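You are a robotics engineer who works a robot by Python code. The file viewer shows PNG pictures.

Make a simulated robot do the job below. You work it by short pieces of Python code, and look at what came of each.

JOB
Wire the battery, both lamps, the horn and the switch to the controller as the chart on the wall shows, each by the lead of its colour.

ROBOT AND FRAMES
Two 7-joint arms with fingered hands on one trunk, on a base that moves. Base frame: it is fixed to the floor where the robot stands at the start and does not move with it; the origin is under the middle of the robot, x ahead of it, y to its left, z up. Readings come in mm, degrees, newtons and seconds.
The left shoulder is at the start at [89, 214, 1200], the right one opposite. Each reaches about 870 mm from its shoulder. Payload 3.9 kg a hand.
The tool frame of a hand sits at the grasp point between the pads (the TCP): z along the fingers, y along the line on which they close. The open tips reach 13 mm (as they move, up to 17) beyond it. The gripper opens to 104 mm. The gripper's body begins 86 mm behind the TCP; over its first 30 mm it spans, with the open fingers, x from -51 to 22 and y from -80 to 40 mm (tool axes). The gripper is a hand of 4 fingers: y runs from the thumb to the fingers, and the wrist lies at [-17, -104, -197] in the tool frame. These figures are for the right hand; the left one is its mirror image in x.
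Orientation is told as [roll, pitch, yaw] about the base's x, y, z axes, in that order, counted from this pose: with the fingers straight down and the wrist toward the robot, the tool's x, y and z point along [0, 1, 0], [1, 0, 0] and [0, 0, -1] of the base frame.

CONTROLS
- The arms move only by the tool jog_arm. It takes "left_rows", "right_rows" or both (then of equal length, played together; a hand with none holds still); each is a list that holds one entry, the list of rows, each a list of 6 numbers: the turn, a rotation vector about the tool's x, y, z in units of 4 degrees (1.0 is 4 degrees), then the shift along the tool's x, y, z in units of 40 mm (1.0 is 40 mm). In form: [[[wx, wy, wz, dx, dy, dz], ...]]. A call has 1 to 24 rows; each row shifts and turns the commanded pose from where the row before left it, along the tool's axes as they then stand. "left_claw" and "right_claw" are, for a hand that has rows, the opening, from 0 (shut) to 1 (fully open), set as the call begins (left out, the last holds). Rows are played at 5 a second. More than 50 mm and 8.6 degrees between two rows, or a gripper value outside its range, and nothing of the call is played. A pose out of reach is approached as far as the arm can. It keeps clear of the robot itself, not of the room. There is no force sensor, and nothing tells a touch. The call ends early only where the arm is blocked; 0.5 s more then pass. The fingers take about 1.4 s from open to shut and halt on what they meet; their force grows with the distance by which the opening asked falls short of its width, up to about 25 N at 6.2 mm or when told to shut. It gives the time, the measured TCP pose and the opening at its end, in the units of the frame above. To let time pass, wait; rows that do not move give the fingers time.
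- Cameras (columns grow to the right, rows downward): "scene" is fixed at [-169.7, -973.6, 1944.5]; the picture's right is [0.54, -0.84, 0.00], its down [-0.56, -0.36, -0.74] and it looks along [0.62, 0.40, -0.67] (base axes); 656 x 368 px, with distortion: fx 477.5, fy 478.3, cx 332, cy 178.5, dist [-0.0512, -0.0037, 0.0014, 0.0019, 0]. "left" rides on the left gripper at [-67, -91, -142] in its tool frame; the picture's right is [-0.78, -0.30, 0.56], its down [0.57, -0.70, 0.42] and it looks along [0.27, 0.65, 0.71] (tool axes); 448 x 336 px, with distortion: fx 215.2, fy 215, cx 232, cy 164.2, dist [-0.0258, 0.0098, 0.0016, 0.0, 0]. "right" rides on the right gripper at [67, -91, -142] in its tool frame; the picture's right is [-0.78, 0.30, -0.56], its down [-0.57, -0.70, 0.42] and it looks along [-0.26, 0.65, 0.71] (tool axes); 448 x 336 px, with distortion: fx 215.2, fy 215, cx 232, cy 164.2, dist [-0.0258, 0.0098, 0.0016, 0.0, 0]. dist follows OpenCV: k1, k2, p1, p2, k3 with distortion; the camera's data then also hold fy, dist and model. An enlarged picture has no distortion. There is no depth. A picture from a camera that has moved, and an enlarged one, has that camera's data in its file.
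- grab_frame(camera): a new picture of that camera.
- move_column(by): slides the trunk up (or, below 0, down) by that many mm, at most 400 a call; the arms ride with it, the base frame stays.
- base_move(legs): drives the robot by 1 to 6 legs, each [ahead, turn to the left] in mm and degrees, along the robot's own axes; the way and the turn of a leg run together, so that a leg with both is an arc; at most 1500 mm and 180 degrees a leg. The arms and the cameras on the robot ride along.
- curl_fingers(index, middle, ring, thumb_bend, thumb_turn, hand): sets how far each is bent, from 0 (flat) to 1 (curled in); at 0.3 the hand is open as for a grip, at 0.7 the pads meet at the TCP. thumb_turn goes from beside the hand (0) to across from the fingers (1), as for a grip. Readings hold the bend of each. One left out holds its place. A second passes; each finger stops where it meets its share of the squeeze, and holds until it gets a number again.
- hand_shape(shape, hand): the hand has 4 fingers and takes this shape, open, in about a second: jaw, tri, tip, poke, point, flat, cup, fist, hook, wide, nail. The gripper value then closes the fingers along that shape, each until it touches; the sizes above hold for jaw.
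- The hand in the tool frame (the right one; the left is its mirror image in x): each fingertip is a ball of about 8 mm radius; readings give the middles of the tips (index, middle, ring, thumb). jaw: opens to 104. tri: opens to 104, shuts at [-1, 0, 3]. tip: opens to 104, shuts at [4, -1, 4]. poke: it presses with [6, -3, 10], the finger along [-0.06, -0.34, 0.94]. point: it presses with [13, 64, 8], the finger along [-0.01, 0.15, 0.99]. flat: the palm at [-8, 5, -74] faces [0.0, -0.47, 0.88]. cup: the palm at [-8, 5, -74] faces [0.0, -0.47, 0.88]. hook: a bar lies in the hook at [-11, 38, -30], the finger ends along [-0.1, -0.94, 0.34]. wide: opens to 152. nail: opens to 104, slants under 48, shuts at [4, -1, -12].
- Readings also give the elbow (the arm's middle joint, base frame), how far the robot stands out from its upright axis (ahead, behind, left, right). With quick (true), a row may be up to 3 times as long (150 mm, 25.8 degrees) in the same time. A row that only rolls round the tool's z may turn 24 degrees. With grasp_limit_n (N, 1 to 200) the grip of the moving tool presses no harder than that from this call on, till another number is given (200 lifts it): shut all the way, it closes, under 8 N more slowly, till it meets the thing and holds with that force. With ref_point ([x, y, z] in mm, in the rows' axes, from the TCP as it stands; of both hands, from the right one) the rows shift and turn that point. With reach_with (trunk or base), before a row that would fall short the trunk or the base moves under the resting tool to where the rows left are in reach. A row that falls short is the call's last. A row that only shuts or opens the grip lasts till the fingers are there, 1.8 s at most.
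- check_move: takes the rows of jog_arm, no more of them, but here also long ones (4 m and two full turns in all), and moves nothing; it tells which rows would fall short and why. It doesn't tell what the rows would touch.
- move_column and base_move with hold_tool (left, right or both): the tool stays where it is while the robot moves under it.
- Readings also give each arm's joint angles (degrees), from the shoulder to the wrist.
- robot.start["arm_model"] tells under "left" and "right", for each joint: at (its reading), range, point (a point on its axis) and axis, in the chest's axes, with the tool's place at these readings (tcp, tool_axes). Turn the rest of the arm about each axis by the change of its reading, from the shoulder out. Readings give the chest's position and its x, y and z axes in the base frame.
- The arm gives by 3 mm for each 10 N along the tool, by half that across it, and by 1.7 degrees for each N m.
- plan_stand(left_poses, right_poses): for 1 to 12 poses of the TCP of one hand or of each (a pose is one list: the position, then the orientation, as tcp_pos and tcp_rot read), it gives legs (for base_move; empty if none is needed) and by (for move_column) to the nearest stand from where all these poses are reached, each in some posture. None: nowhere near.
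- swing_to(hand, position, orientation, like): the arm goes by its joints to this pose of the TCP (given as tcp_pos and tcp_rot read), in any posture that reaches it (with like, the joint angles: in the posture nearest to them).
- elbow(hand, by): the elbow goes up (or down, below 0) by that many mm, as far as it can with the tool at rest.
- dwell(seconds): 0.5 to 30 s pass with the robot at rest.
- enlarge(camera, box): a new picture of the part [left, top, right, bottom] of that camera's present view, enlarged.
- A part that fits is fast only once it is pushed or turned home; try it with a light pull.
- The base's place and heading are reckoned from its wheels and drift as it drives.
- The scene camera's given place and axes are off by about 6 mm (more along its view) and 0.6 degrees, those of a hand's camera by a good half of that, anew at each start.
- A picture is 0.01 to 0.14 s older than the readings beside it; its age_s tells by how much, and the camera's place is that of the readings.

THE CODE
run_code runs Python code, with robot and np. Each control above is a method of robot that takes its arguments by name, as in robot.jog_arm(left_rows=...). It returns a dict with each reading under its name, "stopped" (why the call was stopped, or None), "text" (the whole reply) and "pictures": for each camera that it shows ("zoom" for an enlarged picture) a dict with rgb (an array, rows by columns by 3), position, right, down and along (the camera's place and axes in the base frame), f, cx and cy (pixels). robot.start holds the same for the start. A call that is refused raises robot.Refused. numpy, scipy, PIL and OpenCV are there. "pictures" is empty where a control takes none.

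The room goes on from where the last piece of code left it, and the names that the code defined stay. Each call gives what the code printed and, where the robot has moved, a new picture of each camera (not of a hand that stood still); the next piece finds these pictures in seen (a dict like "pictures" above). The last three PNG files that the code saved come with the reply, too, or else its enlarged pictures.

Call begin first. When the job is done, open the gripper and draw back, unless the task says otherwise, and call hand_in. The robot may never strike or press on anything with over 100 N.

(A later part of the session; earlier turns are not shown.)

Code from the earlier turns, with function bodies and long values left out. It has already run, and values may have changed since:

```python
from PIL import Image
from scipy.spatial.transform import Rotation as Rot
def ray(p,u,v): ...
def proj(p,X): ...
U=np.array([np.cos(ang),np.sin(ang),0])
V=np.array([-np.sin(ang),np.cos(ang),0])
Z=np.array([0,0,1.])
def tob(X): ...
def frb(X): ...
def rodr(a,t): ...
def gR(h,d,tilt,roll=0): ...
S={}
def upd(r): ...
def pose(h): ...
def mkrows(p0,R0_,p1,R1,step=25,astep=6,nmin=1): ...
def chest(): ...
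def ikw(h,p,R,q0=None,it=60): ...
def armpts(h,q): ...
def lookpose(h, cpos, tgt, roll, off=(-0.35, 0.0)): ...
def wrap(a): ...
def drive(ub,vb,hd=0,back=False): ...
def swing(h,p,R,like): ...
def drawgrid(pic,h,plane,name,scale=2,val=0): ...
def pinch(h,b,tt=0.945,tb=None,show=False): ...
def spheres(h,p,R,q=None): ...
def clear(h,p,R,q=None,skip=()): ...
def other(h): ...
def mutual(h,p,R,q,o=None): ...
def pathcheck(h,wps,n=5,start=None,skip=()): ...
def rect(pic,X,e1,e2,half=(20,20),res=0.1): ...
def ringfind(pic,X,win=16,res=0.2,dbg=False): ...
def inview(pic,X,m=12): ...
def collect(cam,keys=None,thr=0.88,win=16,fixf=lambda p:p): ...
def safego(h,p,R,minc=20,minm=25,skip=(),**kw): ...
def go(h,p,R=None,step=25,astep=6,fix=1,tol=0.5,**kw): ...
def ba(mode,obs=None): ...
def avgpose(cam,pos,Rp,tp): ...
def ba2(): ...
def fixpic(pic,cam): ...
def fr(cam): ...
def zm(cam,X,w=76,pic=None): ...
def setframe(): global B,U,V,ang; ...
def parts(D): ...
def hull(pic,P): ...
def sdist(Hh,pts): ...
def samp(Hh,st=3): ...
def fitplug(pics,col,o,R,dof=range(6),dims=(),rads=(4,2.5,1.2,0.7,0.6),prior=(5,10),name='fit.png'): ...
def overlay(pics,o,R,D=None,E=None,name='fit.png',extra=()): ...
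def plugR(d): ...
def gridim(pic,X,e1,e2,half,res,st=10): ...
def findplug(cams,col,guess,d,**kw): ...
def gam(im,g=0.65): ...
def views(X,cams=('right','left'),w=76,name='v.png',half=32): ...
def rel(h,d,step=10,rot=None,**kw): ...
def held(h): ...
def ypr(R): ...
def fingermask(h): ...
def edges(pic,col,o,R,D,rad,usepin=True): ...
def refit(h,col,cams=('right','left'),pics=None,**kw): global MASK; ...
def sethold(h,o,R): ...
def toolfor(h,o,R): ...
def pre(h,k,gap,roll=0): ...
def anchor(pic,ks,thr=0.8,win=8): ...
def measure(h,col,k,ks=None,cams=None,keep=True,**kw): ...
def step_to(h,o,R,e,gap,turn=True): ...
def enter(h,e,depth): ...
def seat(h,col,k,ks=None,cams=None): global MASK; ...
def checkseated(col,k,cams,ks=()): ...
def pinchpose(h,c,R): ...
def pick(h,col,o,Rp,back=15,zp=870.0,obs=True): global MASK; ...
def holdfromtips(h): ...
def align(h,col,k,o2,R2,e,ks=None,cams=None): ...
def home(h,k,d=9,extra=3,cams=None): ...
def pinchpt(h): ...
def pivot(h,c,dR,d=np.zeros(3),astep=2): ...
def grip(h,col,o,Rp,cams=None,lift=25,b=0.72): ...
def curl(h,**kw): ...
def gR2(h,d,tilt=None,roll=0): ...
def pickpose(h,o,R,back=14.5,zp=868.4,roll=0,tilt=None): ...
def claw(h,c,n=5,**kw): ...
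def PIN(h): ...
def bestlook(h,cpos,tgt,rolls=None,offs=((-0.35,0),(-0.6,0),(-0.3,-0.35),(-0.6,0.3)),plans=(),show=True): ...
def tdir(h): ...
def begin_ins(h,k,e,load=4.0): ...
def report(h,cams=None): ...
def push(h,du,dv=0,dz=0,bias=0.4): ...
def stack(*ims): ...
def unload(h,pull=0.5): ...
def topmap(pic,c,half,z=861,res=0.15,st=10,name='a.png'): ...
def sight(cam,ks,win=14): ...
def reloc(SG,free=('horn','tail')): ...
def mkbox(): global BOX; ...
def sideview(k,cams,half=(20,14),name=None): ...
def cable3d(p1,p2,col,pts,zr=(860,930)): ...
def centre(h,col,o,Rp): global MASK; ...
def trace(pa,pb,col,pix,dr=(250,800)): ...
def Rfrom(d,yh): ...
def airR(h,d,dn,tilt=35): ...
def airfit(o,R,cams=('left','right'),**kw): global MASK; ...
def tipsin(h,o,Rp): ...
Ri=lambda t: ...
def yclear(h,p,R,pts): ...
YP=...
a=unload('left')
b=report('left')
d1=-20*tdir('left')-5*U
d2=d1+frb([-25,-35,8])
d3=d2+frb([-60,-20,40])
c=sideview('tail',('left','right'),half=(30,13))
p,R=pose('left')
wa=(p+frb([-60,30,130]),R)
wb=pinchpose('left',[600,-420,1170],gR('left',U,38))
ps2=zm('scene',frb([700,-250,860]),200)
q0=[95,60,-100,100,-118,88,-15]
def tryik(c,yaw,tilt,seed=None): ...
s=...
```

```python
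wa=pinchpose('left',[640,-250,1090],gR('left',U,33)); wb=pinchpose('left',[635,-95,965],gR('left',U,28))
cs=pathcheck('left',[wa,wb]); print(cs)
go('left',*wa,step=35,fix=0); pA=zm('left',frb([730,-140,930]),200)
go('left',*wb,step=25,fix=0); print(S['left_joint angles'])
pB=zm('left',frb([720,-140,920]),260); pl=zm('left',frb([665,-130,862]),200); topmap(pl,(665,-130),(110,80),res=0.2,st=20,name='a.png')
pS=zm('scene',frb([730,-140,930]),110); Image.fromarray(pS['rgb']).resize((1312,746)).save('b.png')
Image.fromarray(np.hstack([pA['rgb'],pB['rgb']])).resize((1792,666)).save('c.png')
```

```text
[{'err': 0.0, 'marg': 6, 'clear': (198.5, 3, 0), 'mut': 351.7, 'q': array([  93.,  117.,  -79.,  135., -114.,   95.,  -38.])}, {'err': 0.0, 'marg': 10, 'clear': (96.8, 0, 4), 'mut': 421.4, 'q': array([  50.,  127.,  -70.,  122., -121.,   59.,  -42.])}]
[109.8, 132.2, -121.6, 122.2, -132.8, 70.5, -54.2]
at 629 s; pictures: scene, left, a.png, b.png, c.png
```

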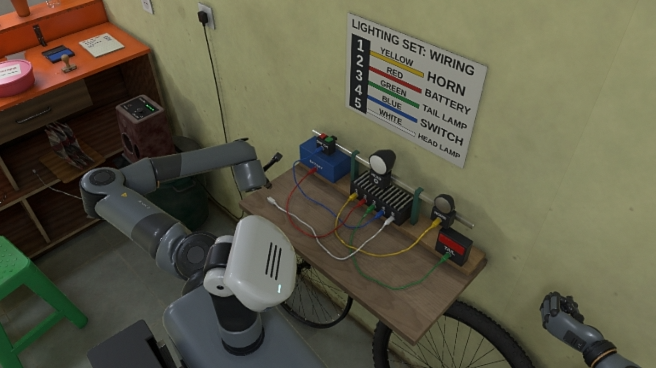

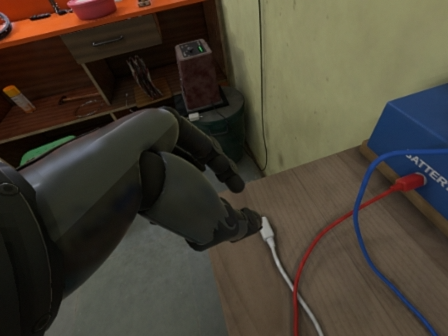

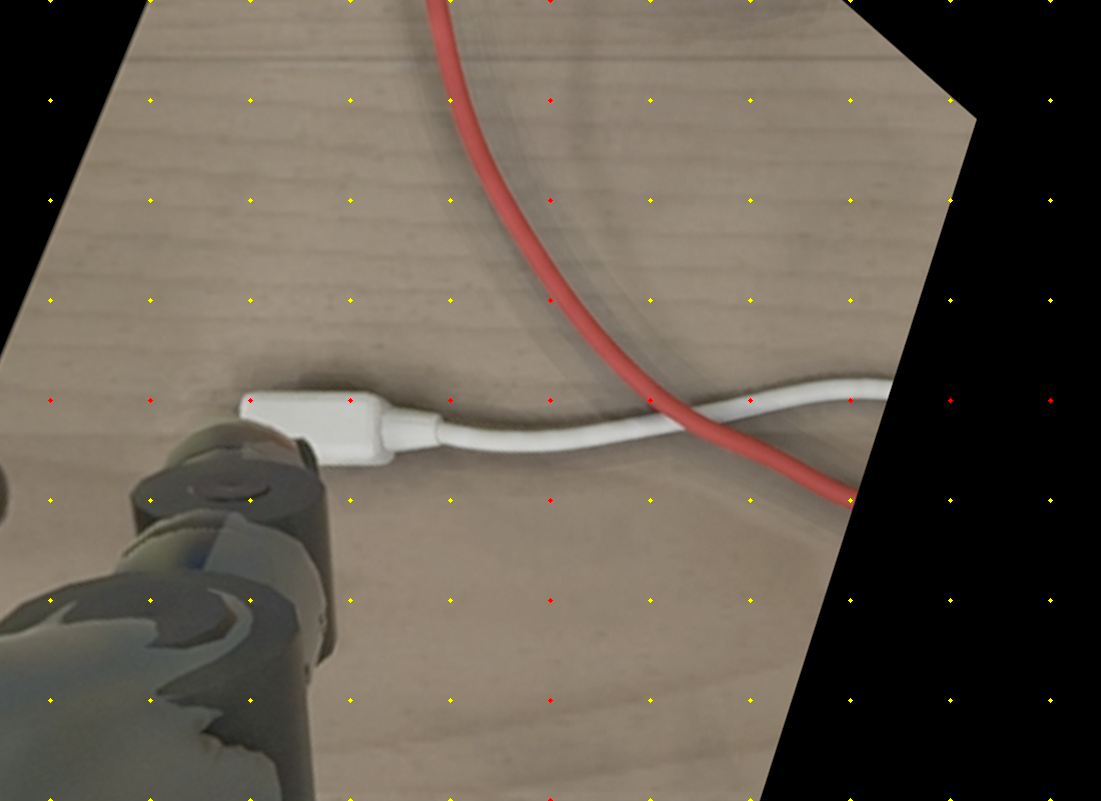

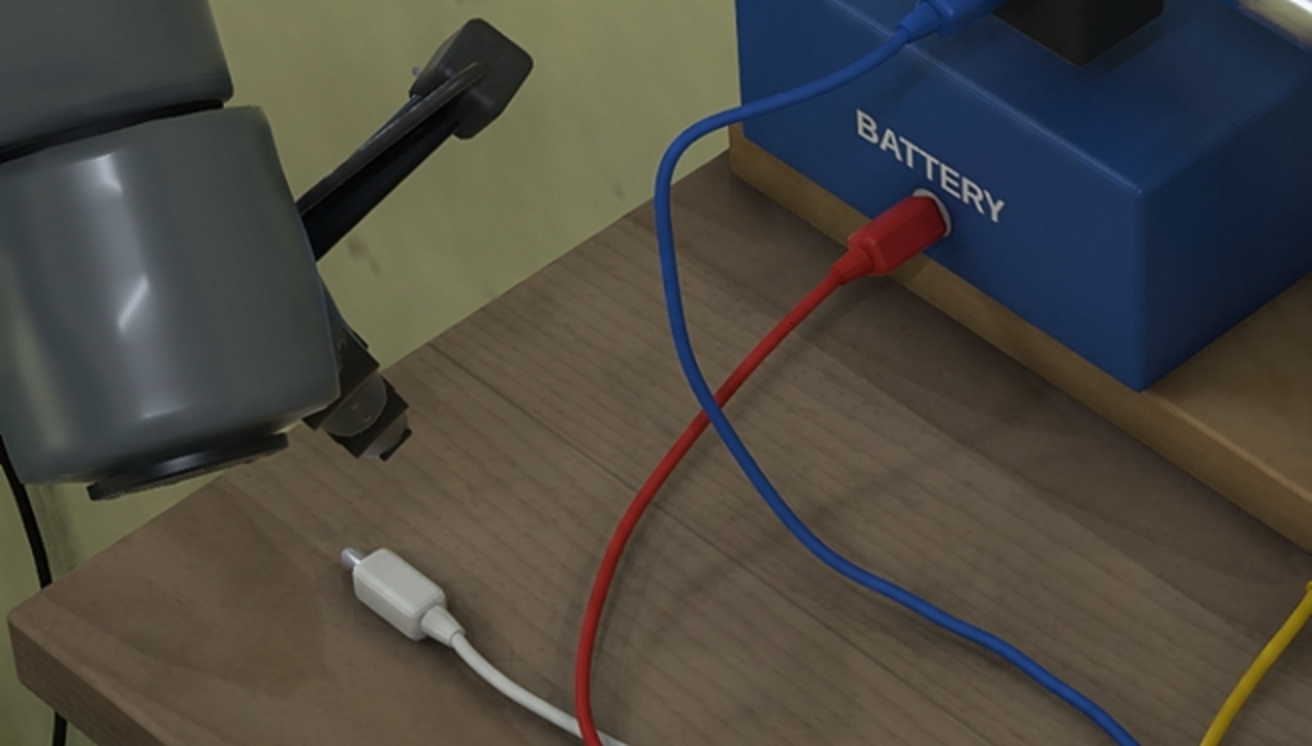

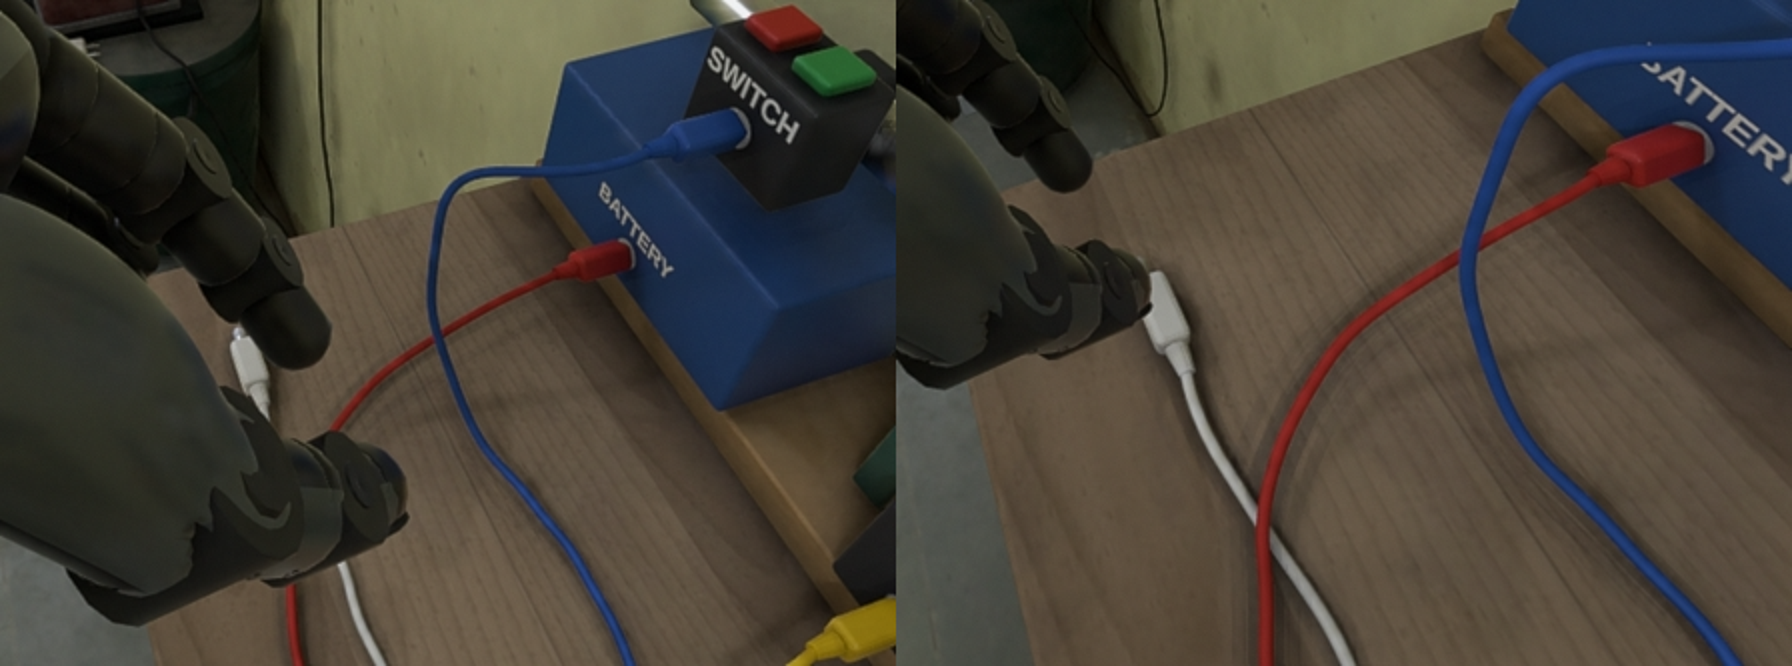

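```python
Xw=frb([659,-83,865]); o,d=ray(pS,400/2,592/2); v=Xw-o; sh=v-d*(v@d); pS2=dict(pS); pS2['position']=pS['position']+sh; print(tob(sh))
def trace2(pa,pb,pix,poly):
    poly=np.array(poly,float);P=np.concatenate([np.linspace(poly[i],poly[i+1],30) for i in range(len(poly)-1)]);out=[]
    for uv in pix:
        o,d=ray(pa,*uv);ts=np.arange(60,500,0.5);X=o+ts[:,None]*d;q=proj(pb,X);D=np.linalg.norm(q[:,None]-P[None],axis=2).min(1);i=D.argmin();out.append(X[i]);print(uv,round(D[i],1),tob(X[i]))
    return np.array(out)
bl=np.array([(900,38),(830,82),(740,113),(690,135),(665,170),(663,230),(675,320),(710,405),(770,490),(830,560),(900,595),(1000,648),(1130,740)])/2
BA=trace2(pB,pS2,(np.array([(1780,48),(1650,52),(1560,72),(1515,125),(1485,195),(1467,280),(1485,360),(1535,455),(1620,540)])-[896,0])/2,bl)
rd=np.array([(838,272),(780,333),(700,420),(630,515),(597,600),(583,690),(590,745)])/2
RA=trace2(pB,pS2,(np.array([(1590,180),(1450,262),(1370,315),(1310,385),(1275,460)])-[896,0])/2,rd)
```

```text
[-12.4  13.2   3.3]
[442.  24.] 0.2 [ 765.  -135.1 1005.8]
[377.  26.] 0.1 [ 752.4 -123.   998.5]
[332.  36.] 0.3 [ 739.9 -116.7  991.5]
[309.5  62.5] 0.1 [ 730.9 -119.6  980.7]
[294.5  97.5] 0.5 [ 727.1 -124.3  960.6]
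[285.5 140. ] 0.1 [838.7 -74.7 735.7]
[294.5 180. ] 0.6 [ 741.3 -142.4  884.9]
[319.5 227.5] 0.1 [ 742.3 -168.1  873.3]
[362. 270.] 0.3 [ 673.8 -190.4 1014.3]
[347.  90.] 0.3 [ 799.  -108.7  903.7]
[277. 131.] 0.3 [ 747.2 -114.3  893.6]
[237.  157.5] 0.9 [ 718.3 -118.   883.9]
[207.  192.5] 0.2 [ 691.8 -129.   875.2]
[189.5 230. ] 0.3 [ 671.9 -144.2  870. ]
at 629 s; pictures: none, as the robot has not moved
```

```python
def dens(P,n=6):
    P=np.array([frb(a) for a in P]);return np.concatenate([np.linspace(P[i],P[i+1],n) for i in range(len(P)-1)])
BP=dens([(835,-137,1005),(800,-137,1005),(765,-133,1003),(752,-123,998),(740,-117,991),(731,-120,981),(727,-124,960),(730,-130,920),(741,-142,885),(742,-168,870),(750,-230,862)])
RP=dens([(799,-109,903),(747,-114,893),(718,-118,884),(692,-129,875),(672,-144,870),(655,-165,867),(640,-220,863)])
def dyaw(y): return U*np.cos(np.radians(y))+V*np.sin(np.radians(y))
for yaw in (90,80,70,60):
    for tilt in (35,):
        w=pinchpose('left',[659,-86,870],gR('left',dyaw(yaw),tilt));q,e,m=ikw('left',*w,q0,60)
        P=spheres('left',*w,q);d=np.linalg.norm(P[:,None,:3]-BP[None],axis=2)-P[:,None,3]
        print(yaw,tilt,np.round(q),round(m),'blue',d.min(1).round(0),'red',yclear('left',*w,RP),clear('left',*w,q,skip=(0,)))
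```

```text
90 35 [  76.   71. -107.   59.  -90.  103.   18.] 12 blue [ 76.  50.  20.   5. 100. 100. 106.  90.  82.  82. 107. 105.  27.  26.  34.  11. 285. 231. 180. 131.  87.  49.  31. 323. 391. 464.] red (15.3, (np.int64(8), np.int64(27))) (1.9, 0, 4)
80 35 [  77.   75. -106.   69.  -96.  100.   15.] 15 blue [ 74.  50.  22.  15. 101. 102. 111.  98.  91.  88. 116. 112.  39.  39.  54.  12. 300. 247. 195. 147. 105.  70.  51. 334. 397. 466.] red (16.6, (np.int64(2), np.int64(14))) (1.9, 0, 4)
70 35 [  77.   79. -105.   78. -103.   98.   12.] 17 blue [ 74.  51.  28.  26. 102. 104. 115. 104.  99.  94. 125. 119.  50.  52.  74.  22. 315. 262. 212. 164. 122.  91.  70. 345. 403. 468.] red (15.3, (np.int64(1), np.int64(17))) (1.9, 0, 4)
60 35 [  76.   84. -102.   86. -111.   95.    9.] 20 blue [ 73.  53.  35.  37. 102. 106. 118. 110. 107. 100. 132. 124.  61.  65.  94.  37. 331. 279. 229. 182. 140. 107.  90. 357. 409. 471.] red (14.8, (np.int64(1), np.int64(17))) (1.9, 0, 4)
at 629 s; pictures: none, as the robot has not moved
```

```python
print(tob(np.array(S['left_elbow'])))
R80=gR('left',dyaw(80),35)
wa=pinchpose('left',[610,-110,950],R80); wb=pinchpose('left',[659,-86,895],R80); wc=pinchpose('left',[659,-86,870],R80)
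cs=pathcheck('left',[wa,wb,wc],n=8); print(cs)
rows=mkrows(*pose('left'),*wa,100,25)+mkrows(*wa,*wb,100,25)+mkrows(*wb,*wc,100,25)
print(robot.check_move(left_rows=[[list(map(float,r)) for r in rows]])['text'][:600])
def pathcab(h,wps,pts,n=8):
    p0,R0_=pose(h);q=S[h+'_joint angles'];out=[]
    for p1,R1 in wps:
        rv=Rot.from_matrix(R0_.T@R1).as_rotvec();m=(1e9,)
        for t in np.linspace(0,1,n+1)[1:]:
            p=p0+(p1-p0)*t;R=R0_@Rot.from_rotvec(rv*t).as_matrix();q,e,_=ikw(h,p,R,q,25);P=spheres(h,p,R,q);d=(np.linalg.norm(P[:,None,:3]-pts[None],axis=2)-P[:,None,3]).min(1);m=min(m,(round(float(d.min()),1),int(d.argmin())))
        out.append(m);p0,R0_=p1,R1
    return out
print(pathcab('left',[wa,wb,wc],BP))
go('left',*wa,step=25,fix=0); print(S['left_joint angles'],tob(np.array(S['left_elbow'])))
oW,RW=findplug(['left'],'white',(659,-83),dyaw(88))
```

```text
[ 202.2 -108.1 1233.8]
[{'err': 0.0, 'marg': 4, 'clear': (81.9, 0, 4), 'mut': 418.4, 'q': array([  84.,   90., -102.,   90.,  -98.,  111.,   20.])}, {'err': 0.0, 'marg': 6, 'clear': (26.9, 0, 4), 'mut': 413.6, 'q': array([  81.,   77., -108.,   71.,  -96.,  102.,   15.])}, {'err': 0.0, 'marg': 13, 'clear': (1.9, 0, 4), 'mut': 413.1, 'q': array([  77.,   75., -107.,   69.,  -96.,  100.,   15.])}]
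every row is in reach
left fingertips at the last pose, as now bent (base frame): [[617.0, -201.0, 870.0], [619.0, -248.0, 900.0], [615.0, -269.0, 896.0], [651.0, -213.0, 870.0]]
[(73.0, 2), (14.6, 3), (12.0, 15)]
[96.8, 87.3, -119.4, 89.1, -92.8, 106.5, 20.8] [ 413.6 -149.8 1267.7]
white front [659.2 -70.8 865.2] ypr [89.6  0.   0. ] {'n': [(113, 49)], 'med': 0.46, 'inl': 0.99}
at 632 s; pictures: scene, left, fit.png
```

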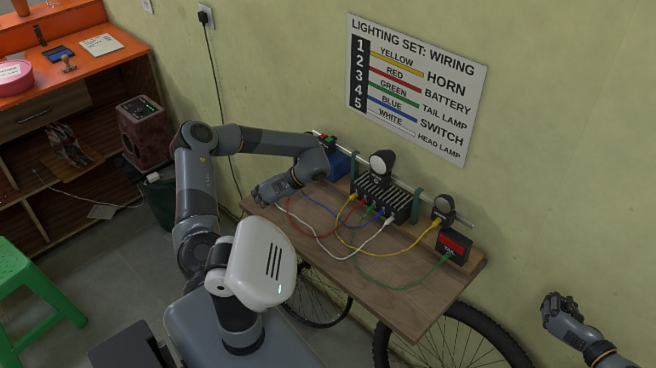

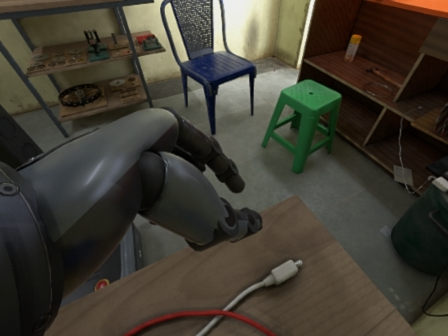

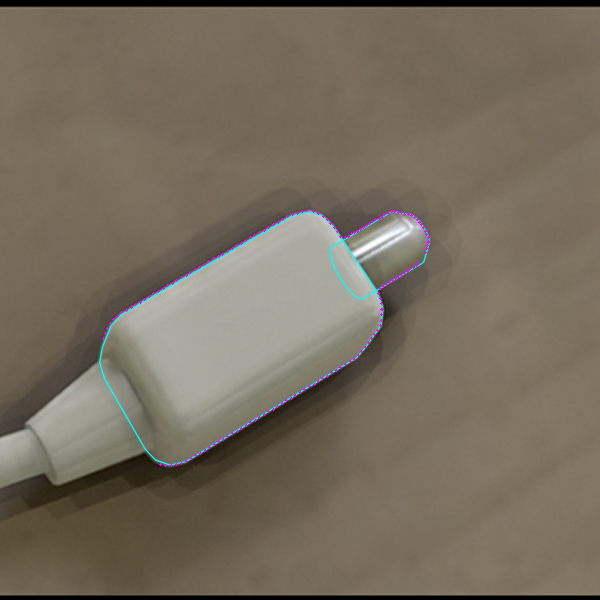

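```python
pinch('left',0.60,tt=0.93); pinch('left',0.638,tb=0.637,tt=0.94,show=True)
R83=gR('left',dyaw(83),35); cW=tob(oW-17.5*RW[:,0])
wa=pinchpose('left',[635,cW[1],897],R83); wb=pinchpose('left',[cW[0],cW[1],886],R83)
print(pathcab('left',[wa,wb],BP),pathcab('left',[wa,wb],RP))
go('left',*wa,step=15,fix=0); go('left',*wb,step=8,fix=0); print(S['left_joint angles'],tob(np.array(S['left_elbow'])))
oW,RW,T=centre('left','white',oW,RW)
pS=zm('scene',frb([700,-120,930]),110); Image.fromarray(pS['rgb']).resize((1312,746)).save('b.png')
```

```text
left [0.63, 0.93, 0.95, 0.62, 0.96] [-7.7, 16.9, 3.5] [-8.3, -19.3, 2.4] 21.1
[(34.9, 3), (12.3, 3)] [(43.9, 1), (24.4, 1)]
[85.4, 73.9, -117.8, 67.7, -88.5, 99.0, 15.7] [ 463.6 -183.8 1226.1]
tips in plug frame [[-14.9  16.3  21.5]
 [-19.1 -19.6  22.8]] mid [-17.   -1.7  22.1] {'n': [(35, 59)], 'med': 0.14, 'inl': 0.95}
at 637 s; pictures: scene, left, fit.png, b.png
```

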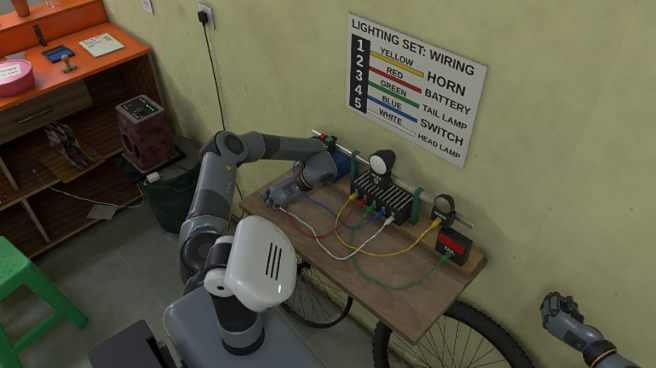

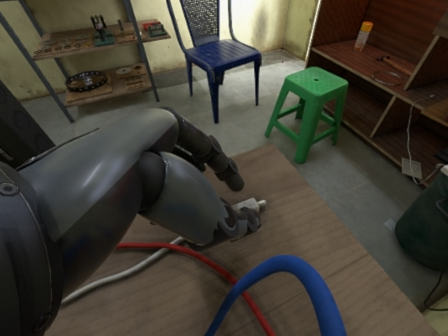

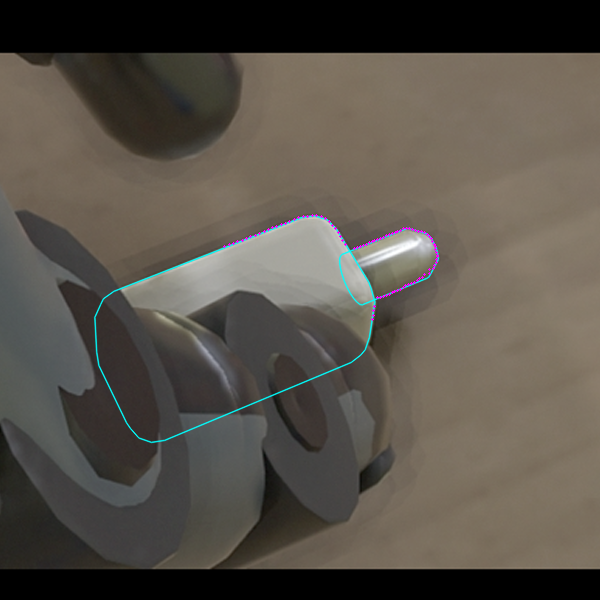

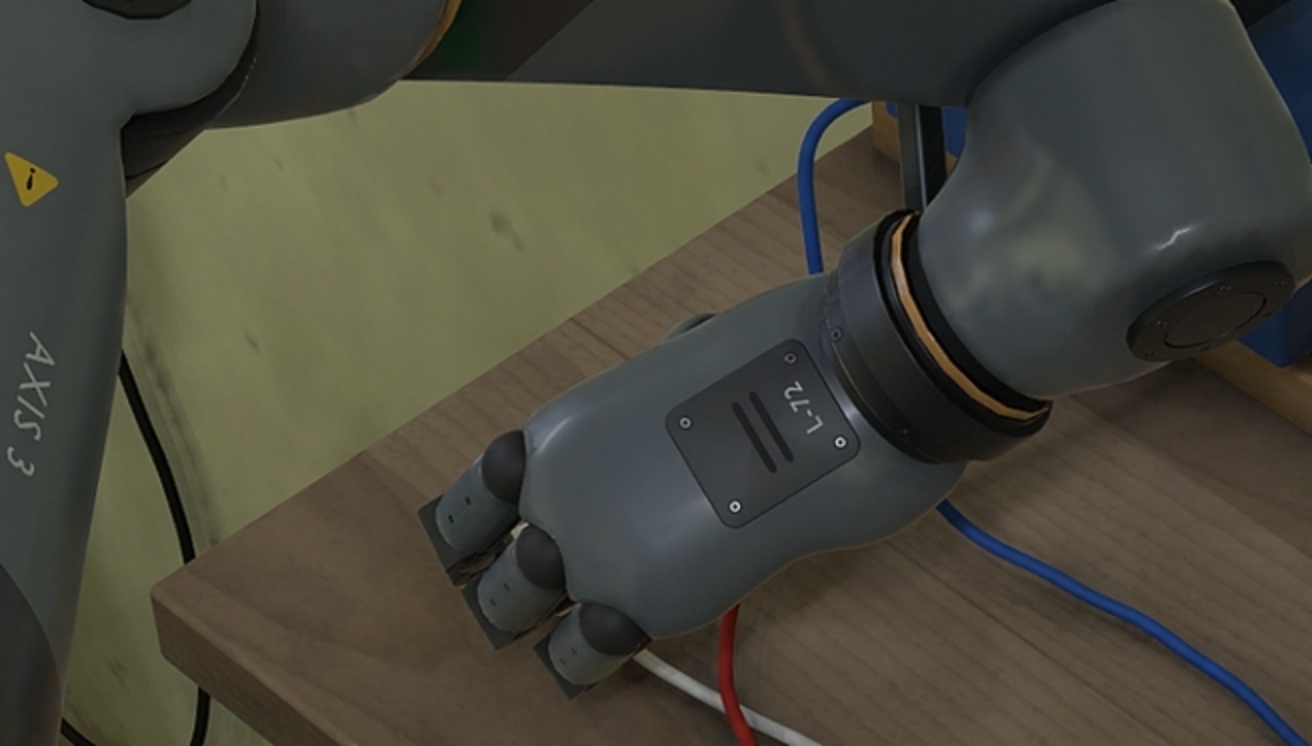

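```python
rel('left',RW[:,1]*1.2-RW[:,0]*0.5-Z*17.3,step=4)
oW,RW,T=centre('left','white',oW,RW); print(S['left_joint angles'])
```

```text
tips in plug frame [[-16.   16.9   3.9]
 [-18.8 -19.1   5.5]] mid [-17.4  -1.1   4.7] {'n': [(50, 51)], 'med': 0.3, 'inl': 0.92}
[83.4, 72.5, -117.6, 66.7, -88.2, 97.4, 16.6]
at 638 s; pictures: scene, left, fit.png
```

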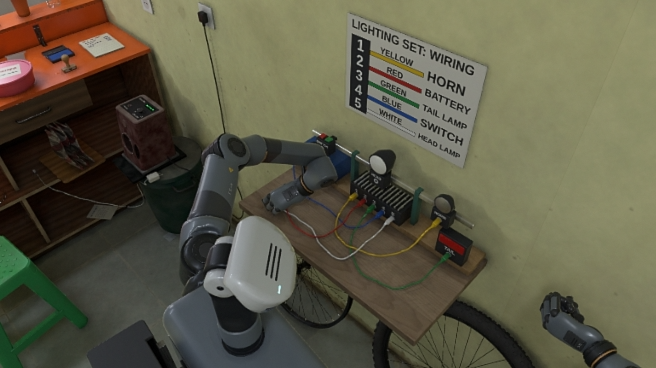

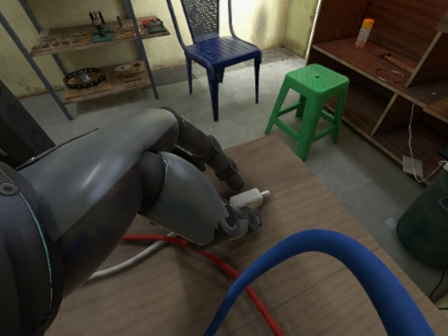

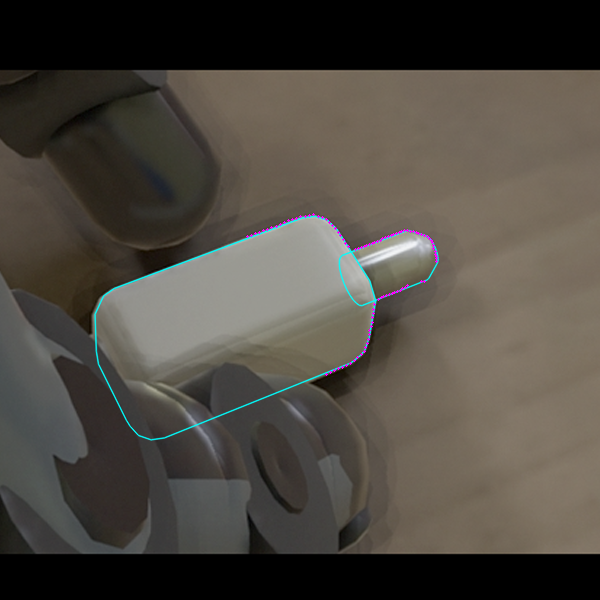

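```python
rel('left',RW[:,1]*0.7,step=2)
oW,RW,T=centre('left','white',oW,RW); sethold('left',oW,RW)
pinch('left',0.8,tt=0.94,show=True); holdfromtips('left')
rel('left',10*Z,step=5); print(S['left_fingertips'][::3],S['left_finger_gap'])
wa=pinchpose('left',[615,-88,880],gR('left',dyaw(72),35)); wb=pinchpose('left',[590,-95,882],gR('left',dyaw(60),35))
print(pathcheck('left',[wa,wb]),pathcab('left',[wa,wb],BP))
go('left',*wa,step=10,fix=0); go('left',*wb,step=10,fix=0); print(S['left_fingertips'][::3],S['left_joint angles'])
ps2=zm('scene',frb([680,-250,860]),200); topmap(ps2,(680,-250),(260,130),res=0.4,st=50,name='b.png')
```

```text
tips in plug frame [[-15.   19.    5.7]
 [-19.8 -18.1   6.2]] mid [-17.4   0.5   5.9] {'n': [(51, 52)], 'med': 0.29, 'inl': 0.94}
left [0.72, 0.93, 0.95, 0.68, 0.97] [-7.1, 5.7, 0.1] [-6.3, -18.7, 4.5] 9.5
[[-7.1, 5.7, 0.1], [-8.1, -17.9, 5.2]] 9.9
[{'err': 0.0, 'marg': 15, 'clear': (11.1, 0, 4), 'mut': 413.4, 'q': array([  77.,   87., -104.,   88., -104.,  100.,   17.])}, {'err': 0.0, 'marg': 16, 'clear': (12.3, 0, 4), 'mut': 419.3, 'q': array([  71.,   95.,  -98.,  104., -113.,   98.,   14.])}] [(20.0, 3), (58.0, 15)]
[[-7.1, 5.7, 0.1], [-12.8, -18.2, 3.4]] [93.7, 92.2, -124.6, 102.3, -107.9, 92.3, 16.3]
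at 644 s; pictures: scene, left, fit.png, b.png
```

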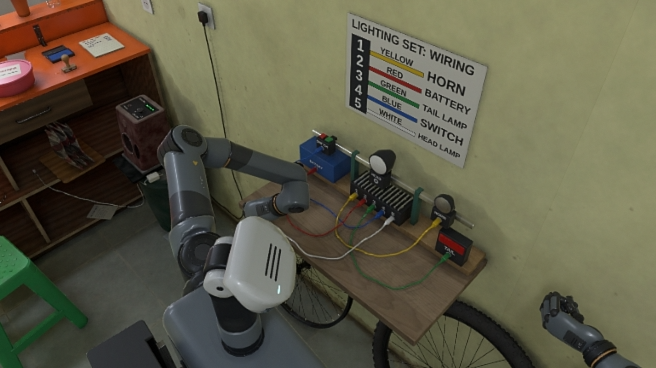

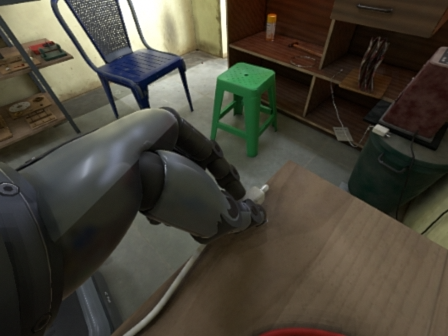

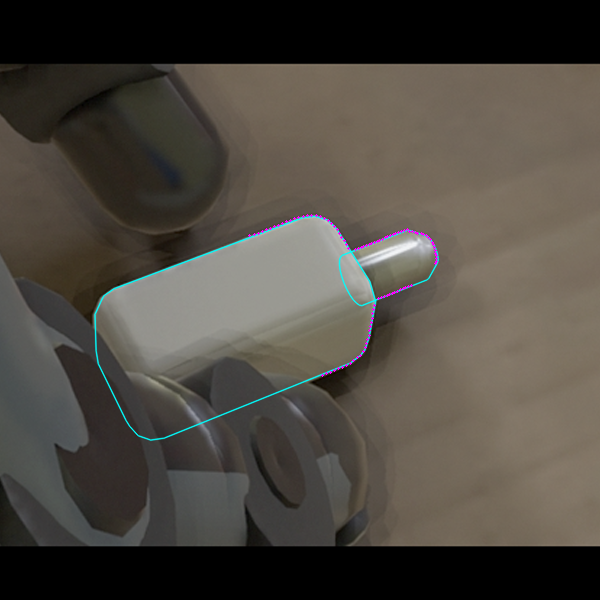

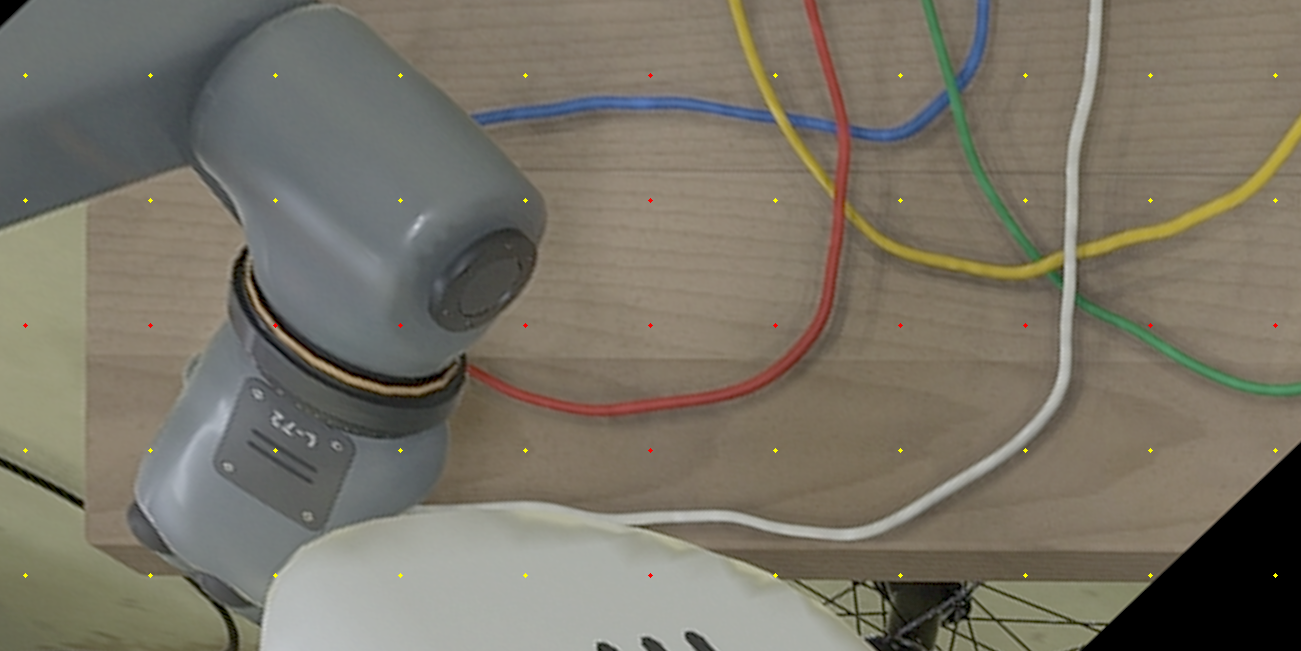

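```python
wa=pinchpose('left',[620,-95,880],gR('left',dyaw(52),35)); wb=pinchpose('left',[645,-98,876],gR('left',dyaw(35),35))
go('left',*wa,step=10,fix=0); go('left',*wb,step=10,fix=0); print(S['left_fingertips'][::3],S['left_finger_gap'],S['left_joint angles'],tob(pinchpt('left')))
views(pinchpt('left'),cams=('left','scene'),name='a.png',half=40);
```

```text
[[-7.1, 5.7, 0.1], [-12.8, -18.2, 3.4]] 9.9 [93.7, 95.2, -123.3, 107.3, -124.3, 82.8, 1.9] [ 649.  -102.3  878.2]
at 646 s; pictures: scene, left, a.png
```

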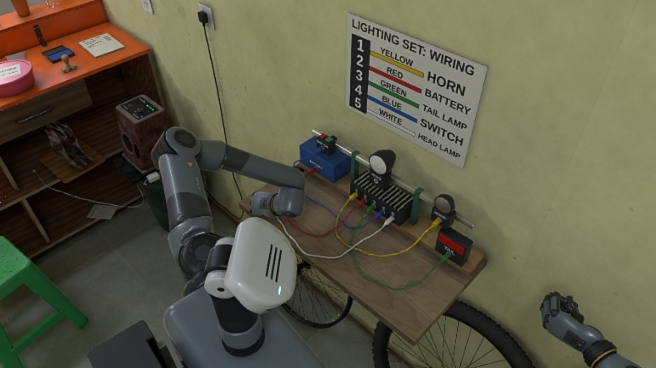

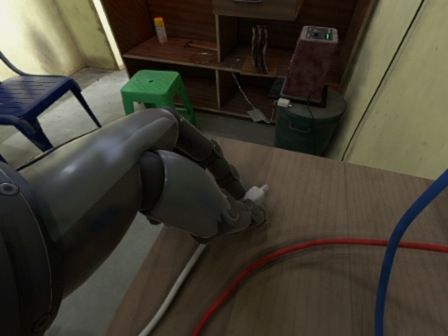

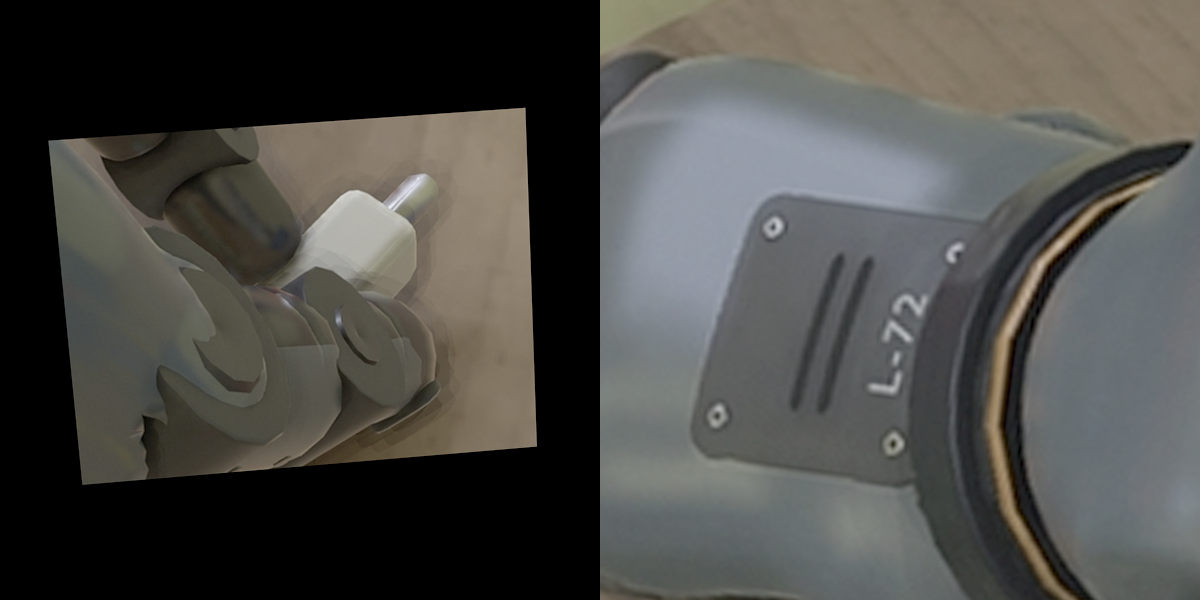

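```python
wb=pinchpose('left',[643,-96,873],gR('left',dyaw(23),35))
go('left',*wb,step=4,astep=4,fix=0); print(S['left_fingertips'][::3],tob(pinchpt('left')))
rel('left',Z*(872-tob(pinchpt('left'))[2]),step=2)
pinch('left',0.62,tb=0.60,tt=0.94,show=True)
rel('left',16*Z,step=6); pinch('left',0.60,tt=0.93); pinch('left',0.638,tb=0.637,tt=0.94,show=True); rel('left',frb([-28,0,40]),step=15)
pl=zm('left',frb([645,-105,862]),140); topmap(pl,(645,-115),(80,70),res=0.15,st=10,name='a.png')
```

```text
[[-7.1, 5.7, 0.1], [-12.8, -18.2, 3.4]] [646.5 -99.6 877.3]
left [0.65, 0.93, 0.95, 0.47, 0.92] [-8.2, 19.5, 0.3] [-10.8, -39.7, 4.3] 43.3
left [0.63, 0.93, 0.95, 0.64, 0.96] [-8.2, 16.7, 4.3] [-8.2, -19.0, 4.0] 20.7
at 653 s; pictures: scene, left, a.png
```

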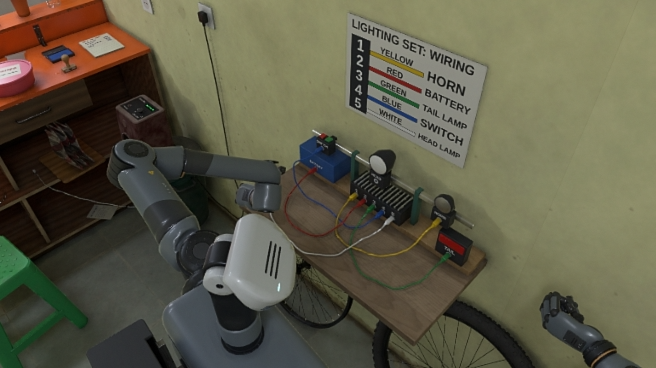

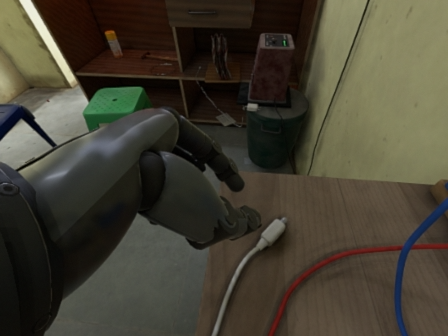

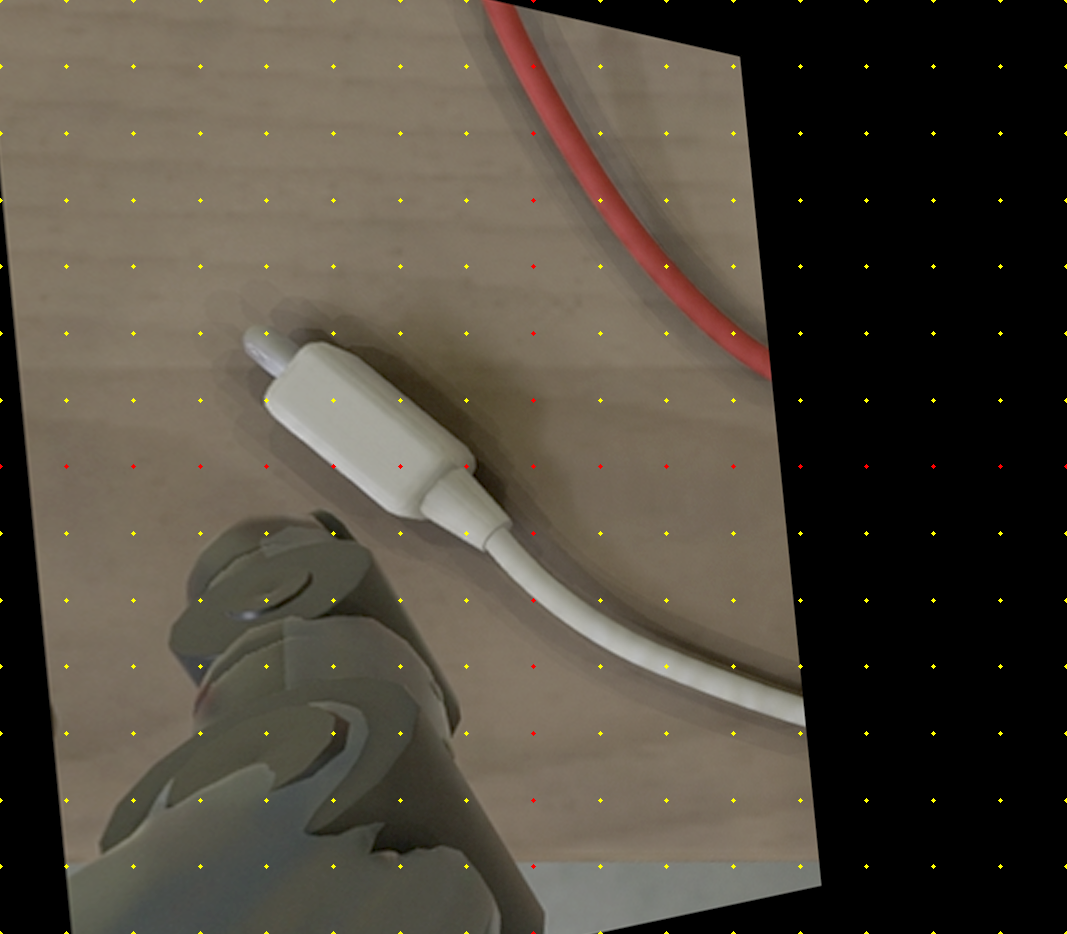

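```python
oW,RW=findplug(['left'],'white',(651,-93),dyaw(50))
pp,Rp=pickpose('left',oW,RW,17.5,870); print(pathcab('left',[(pp+45*Z,Rp),(pp,Rp)],BP),pathcab('left',[(pp+45*Z,Rp),(pp,Rp)],RP))
go('left',pp+45*Z-10*U,Rp,step=15,fix=0)
oW,RW=pick('left','white',oW,RW,back=17.5,zp=869.5)
oW,RW,T=centre('left','white',oW,RW); print(S['left_joint angles'])
```

```text
white front [658.4 -82.4 865.2] ypr [50.2  0.   0. ] {'n': [(109, 40)], 'med': 0.52, 'inl': 0.88}
[(54.1, 2), (54.1, 2)] [(48.0, 0), (16.7, 1)]
[{'err': 0.0, 'marg': 19, 'clear': (31.4, 0, 4), 'mut': 419.7, 'q': array([  75.,   92.,  -98.,   99., -117.,   96.,    5.])}, {'err': 0.0, 'marg': 20, 'clear': (1.4, 0, 4), 'mut': 420.1, 'q': array([  71.,   89.,  -98.,   97., -118.,   93.,    7.])}]
refit [657.1 -82.9 865.2] [50.  0.  0.] {'n': [(38, 58)], 'med': 0.16, 'inl': 1.0} move [  0.5  -1.5 -12.6]
down [ 1.6 -0.5  1.6]
tips in plug frame [[-17.1  16.2   5.7]
 [-16.8 -19.5   5.9]] mid [-16.9  -1.7   5.8] {'n': [(47, 63)], 'med': 0.33, 'inl': 0.94}
[89.3, 85.9, -120.6, 95.6, -112.0, 87.6, 9.7]
at 657 s; pictures: scene, left, fit.png
```

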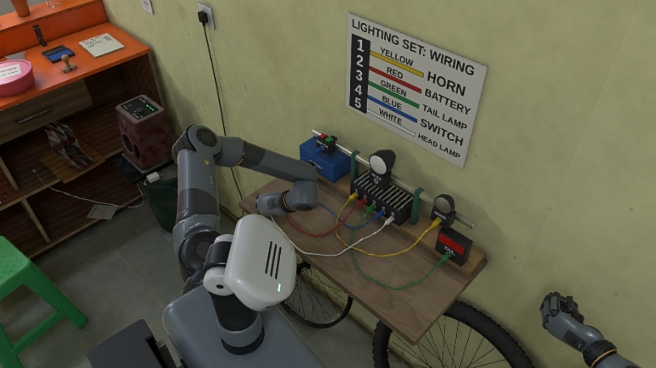

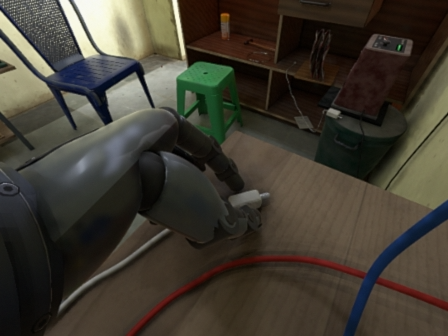

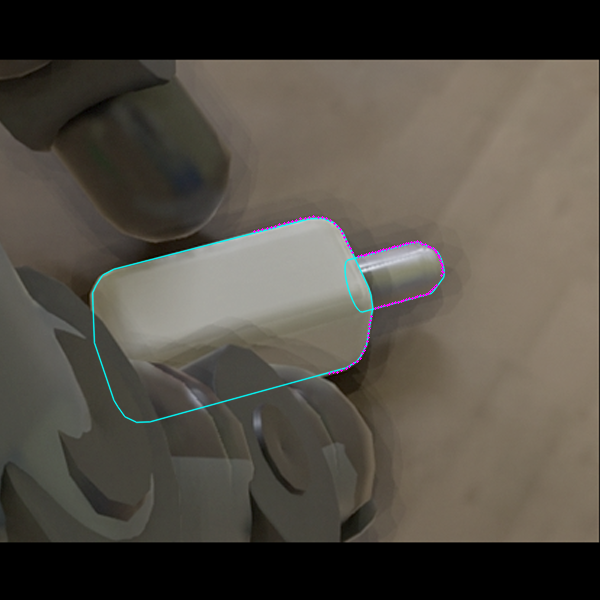

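```python
rel('left',-Z*1.1-0.6*RW[:,0],step=2)
oW,RW,T=centre('left','white',oW,RW); sethold('left',oW,RW)
pinch('left',0.8,tt=0.94,show=True); holdfromtips('left')
rel('left',18*Z,step=6); print(S['left_fingertips'][::3],S['left_finger_gap'])
upd(robot.dwell(seconds=1.0)); print(S['left_fingertips'][::3],S['left_finger_gap'])
o2,R2,pics=refit('left','white',cams=('left',),rads=(4,2.5,1.5,1,0.7,0.5),prior=(2,10))
p,R=pose('left'); ft=np.array(S['left_fingertips'])[::3]; print((p+ft@R.T-o2)@R2)
```

```text
tips in plug frame [[-16.8  17.1   5.8]
 [-16.6 -18.6   6. ]] mid [-16.7  -0.7   5.9] {'n': [(44, 62)], 'med': 0.27, 'inl': 0.97}
left [0.66, 0.93, 0.95, 0.69, 0.98] [-9.0, 14.2, 3.7] [-6.7, -8.9, 2.9] 8.6
[[-9.0, 14.2, 3.7], [-6.7, -8.9, 2.9]] 8.6
[[-9.0, 14.2, 3.7], [-6.7, -8.9, 2.9]] 8.6
front [655.5 -79.4 879.8] shift [ 0.7 -0.3 -1.3] ypr [43.6 -0.2 -5.7] {'n': [(29, 61)], 'med': 0.1, 'inl': 0.99}
[[-18.2   8.4   9.1]
 [-17.7 -14.6   6.1]]
at 661 s; pictures: scene, left, fit.png
```

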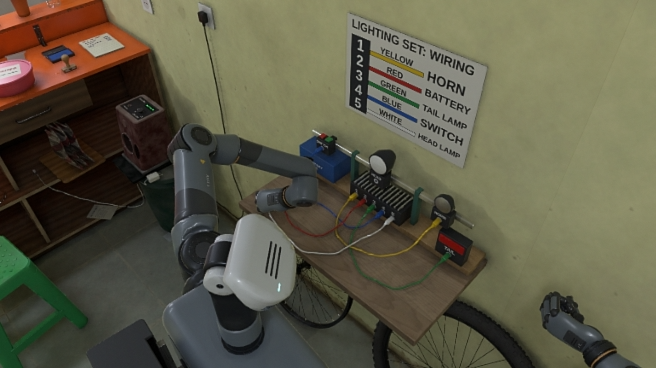

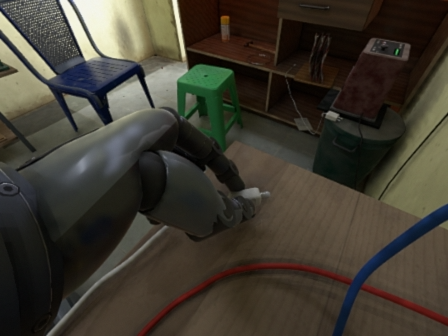

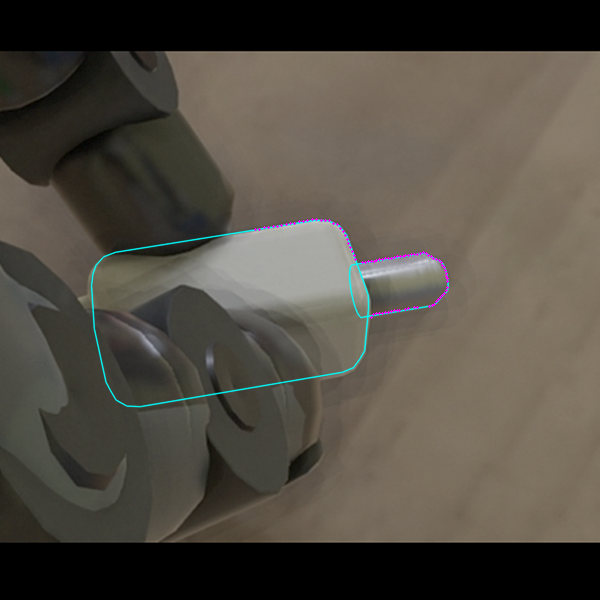

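```python
rayL=(o2-pics[0]['position']); rayL/=np.linalg.norm(rayL); mid=p+R@ft.mean(0); s_=((mid-o2)@R2[:,1])/(rayL@R2[:,1]); print(s_)
sethold('left',o2+rayL*s_,R2); print((p+ft@R.T-held('left')[0])@R2); rollW=ypr(R2)[2]
def plugat(c,yaw): d=dyaw(yaw); return toolfor('left',frb(c),rodr(d,np.radians(rollW))@plugR(d))
wa=plugat([665,-130,960],32); wb=plugat([705,-250,1000],12); wc=pre('left','head',55,rollW); wd=pre('left','head',15,rollW); we=pre('left','head',-9,rollW)
for c in pathcheck('left',[wa,wb,wc,wd,we]): print(c)
print(pathcab('left',[wa,wb,wc,wd,we],BP),pathcab('left',[wa,wb,wc,wd,we],YP))
go('left',*wa,step=15,fix=0); go('left',*wb,step=15,fix=0); print(S['left_fingertips'][::3],S['left_finger_gap'],S['left_joint angles'])
ps2=zm('scene',frb([700,-330,900]),220); Image.fromarray(ps2['rgb']).resize((1312,746)).save('b.png')
```

```text
-5.157630797214721
[[-17.1  11.5   5.2]
 [-16.6 -11.5   2.1]]
{'err': 0.0, 'marg': 14, 'clear': (34.4, 0, 4), 'mut': 419.1, 'q': array([  82.,   98.,  -94.,  111., -119.,  101.,   -3.])}
{'err': 0.0, 'marg': 13, 'clear': (103.2, 0, 4), 'mut': 416.9, 'q': array([  95.,   90.,  -98.,  118., -119.,  102.,   -9.])}
{'err': 0.0, 'marg': 14, 'clear': (69.8, 2, 0), 'mut': 375.5, 'q': array([ 106.,   70., -107.,  106., -114.,   94.,  -11.])}
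{'err': 0.0, 'marg': 22, 'clear': (29.8, 2, 0), 'mut': 368.2, 'q': array([ 105.,   66., -107.,   96., -114.,   91.,  -15.])}
{'err': 0.0, 'marg': 24, 'clear': (5.8, 2, 0), 'mut': 365.6, 'q': array([ 104.,   63., -107.,   90., -114.,   90.,  -18.])}
[(57.1, 2), (66.4, 0), (127.8, 5), (176.5, 6), (174.6, 6)] [(214.4, 22), (224.7, 2), (163.2, 13), (147.1, 13), (139.6, 13)]
[[-9.0, 14.2, 3.7], [-6.7, -8.9, 2.9]] 8.6 [106.3, 88.9, -111.2, 117.9, -116.9, 98.4, -6.6]
at 665 s; pictures: scene, left, b.png
```

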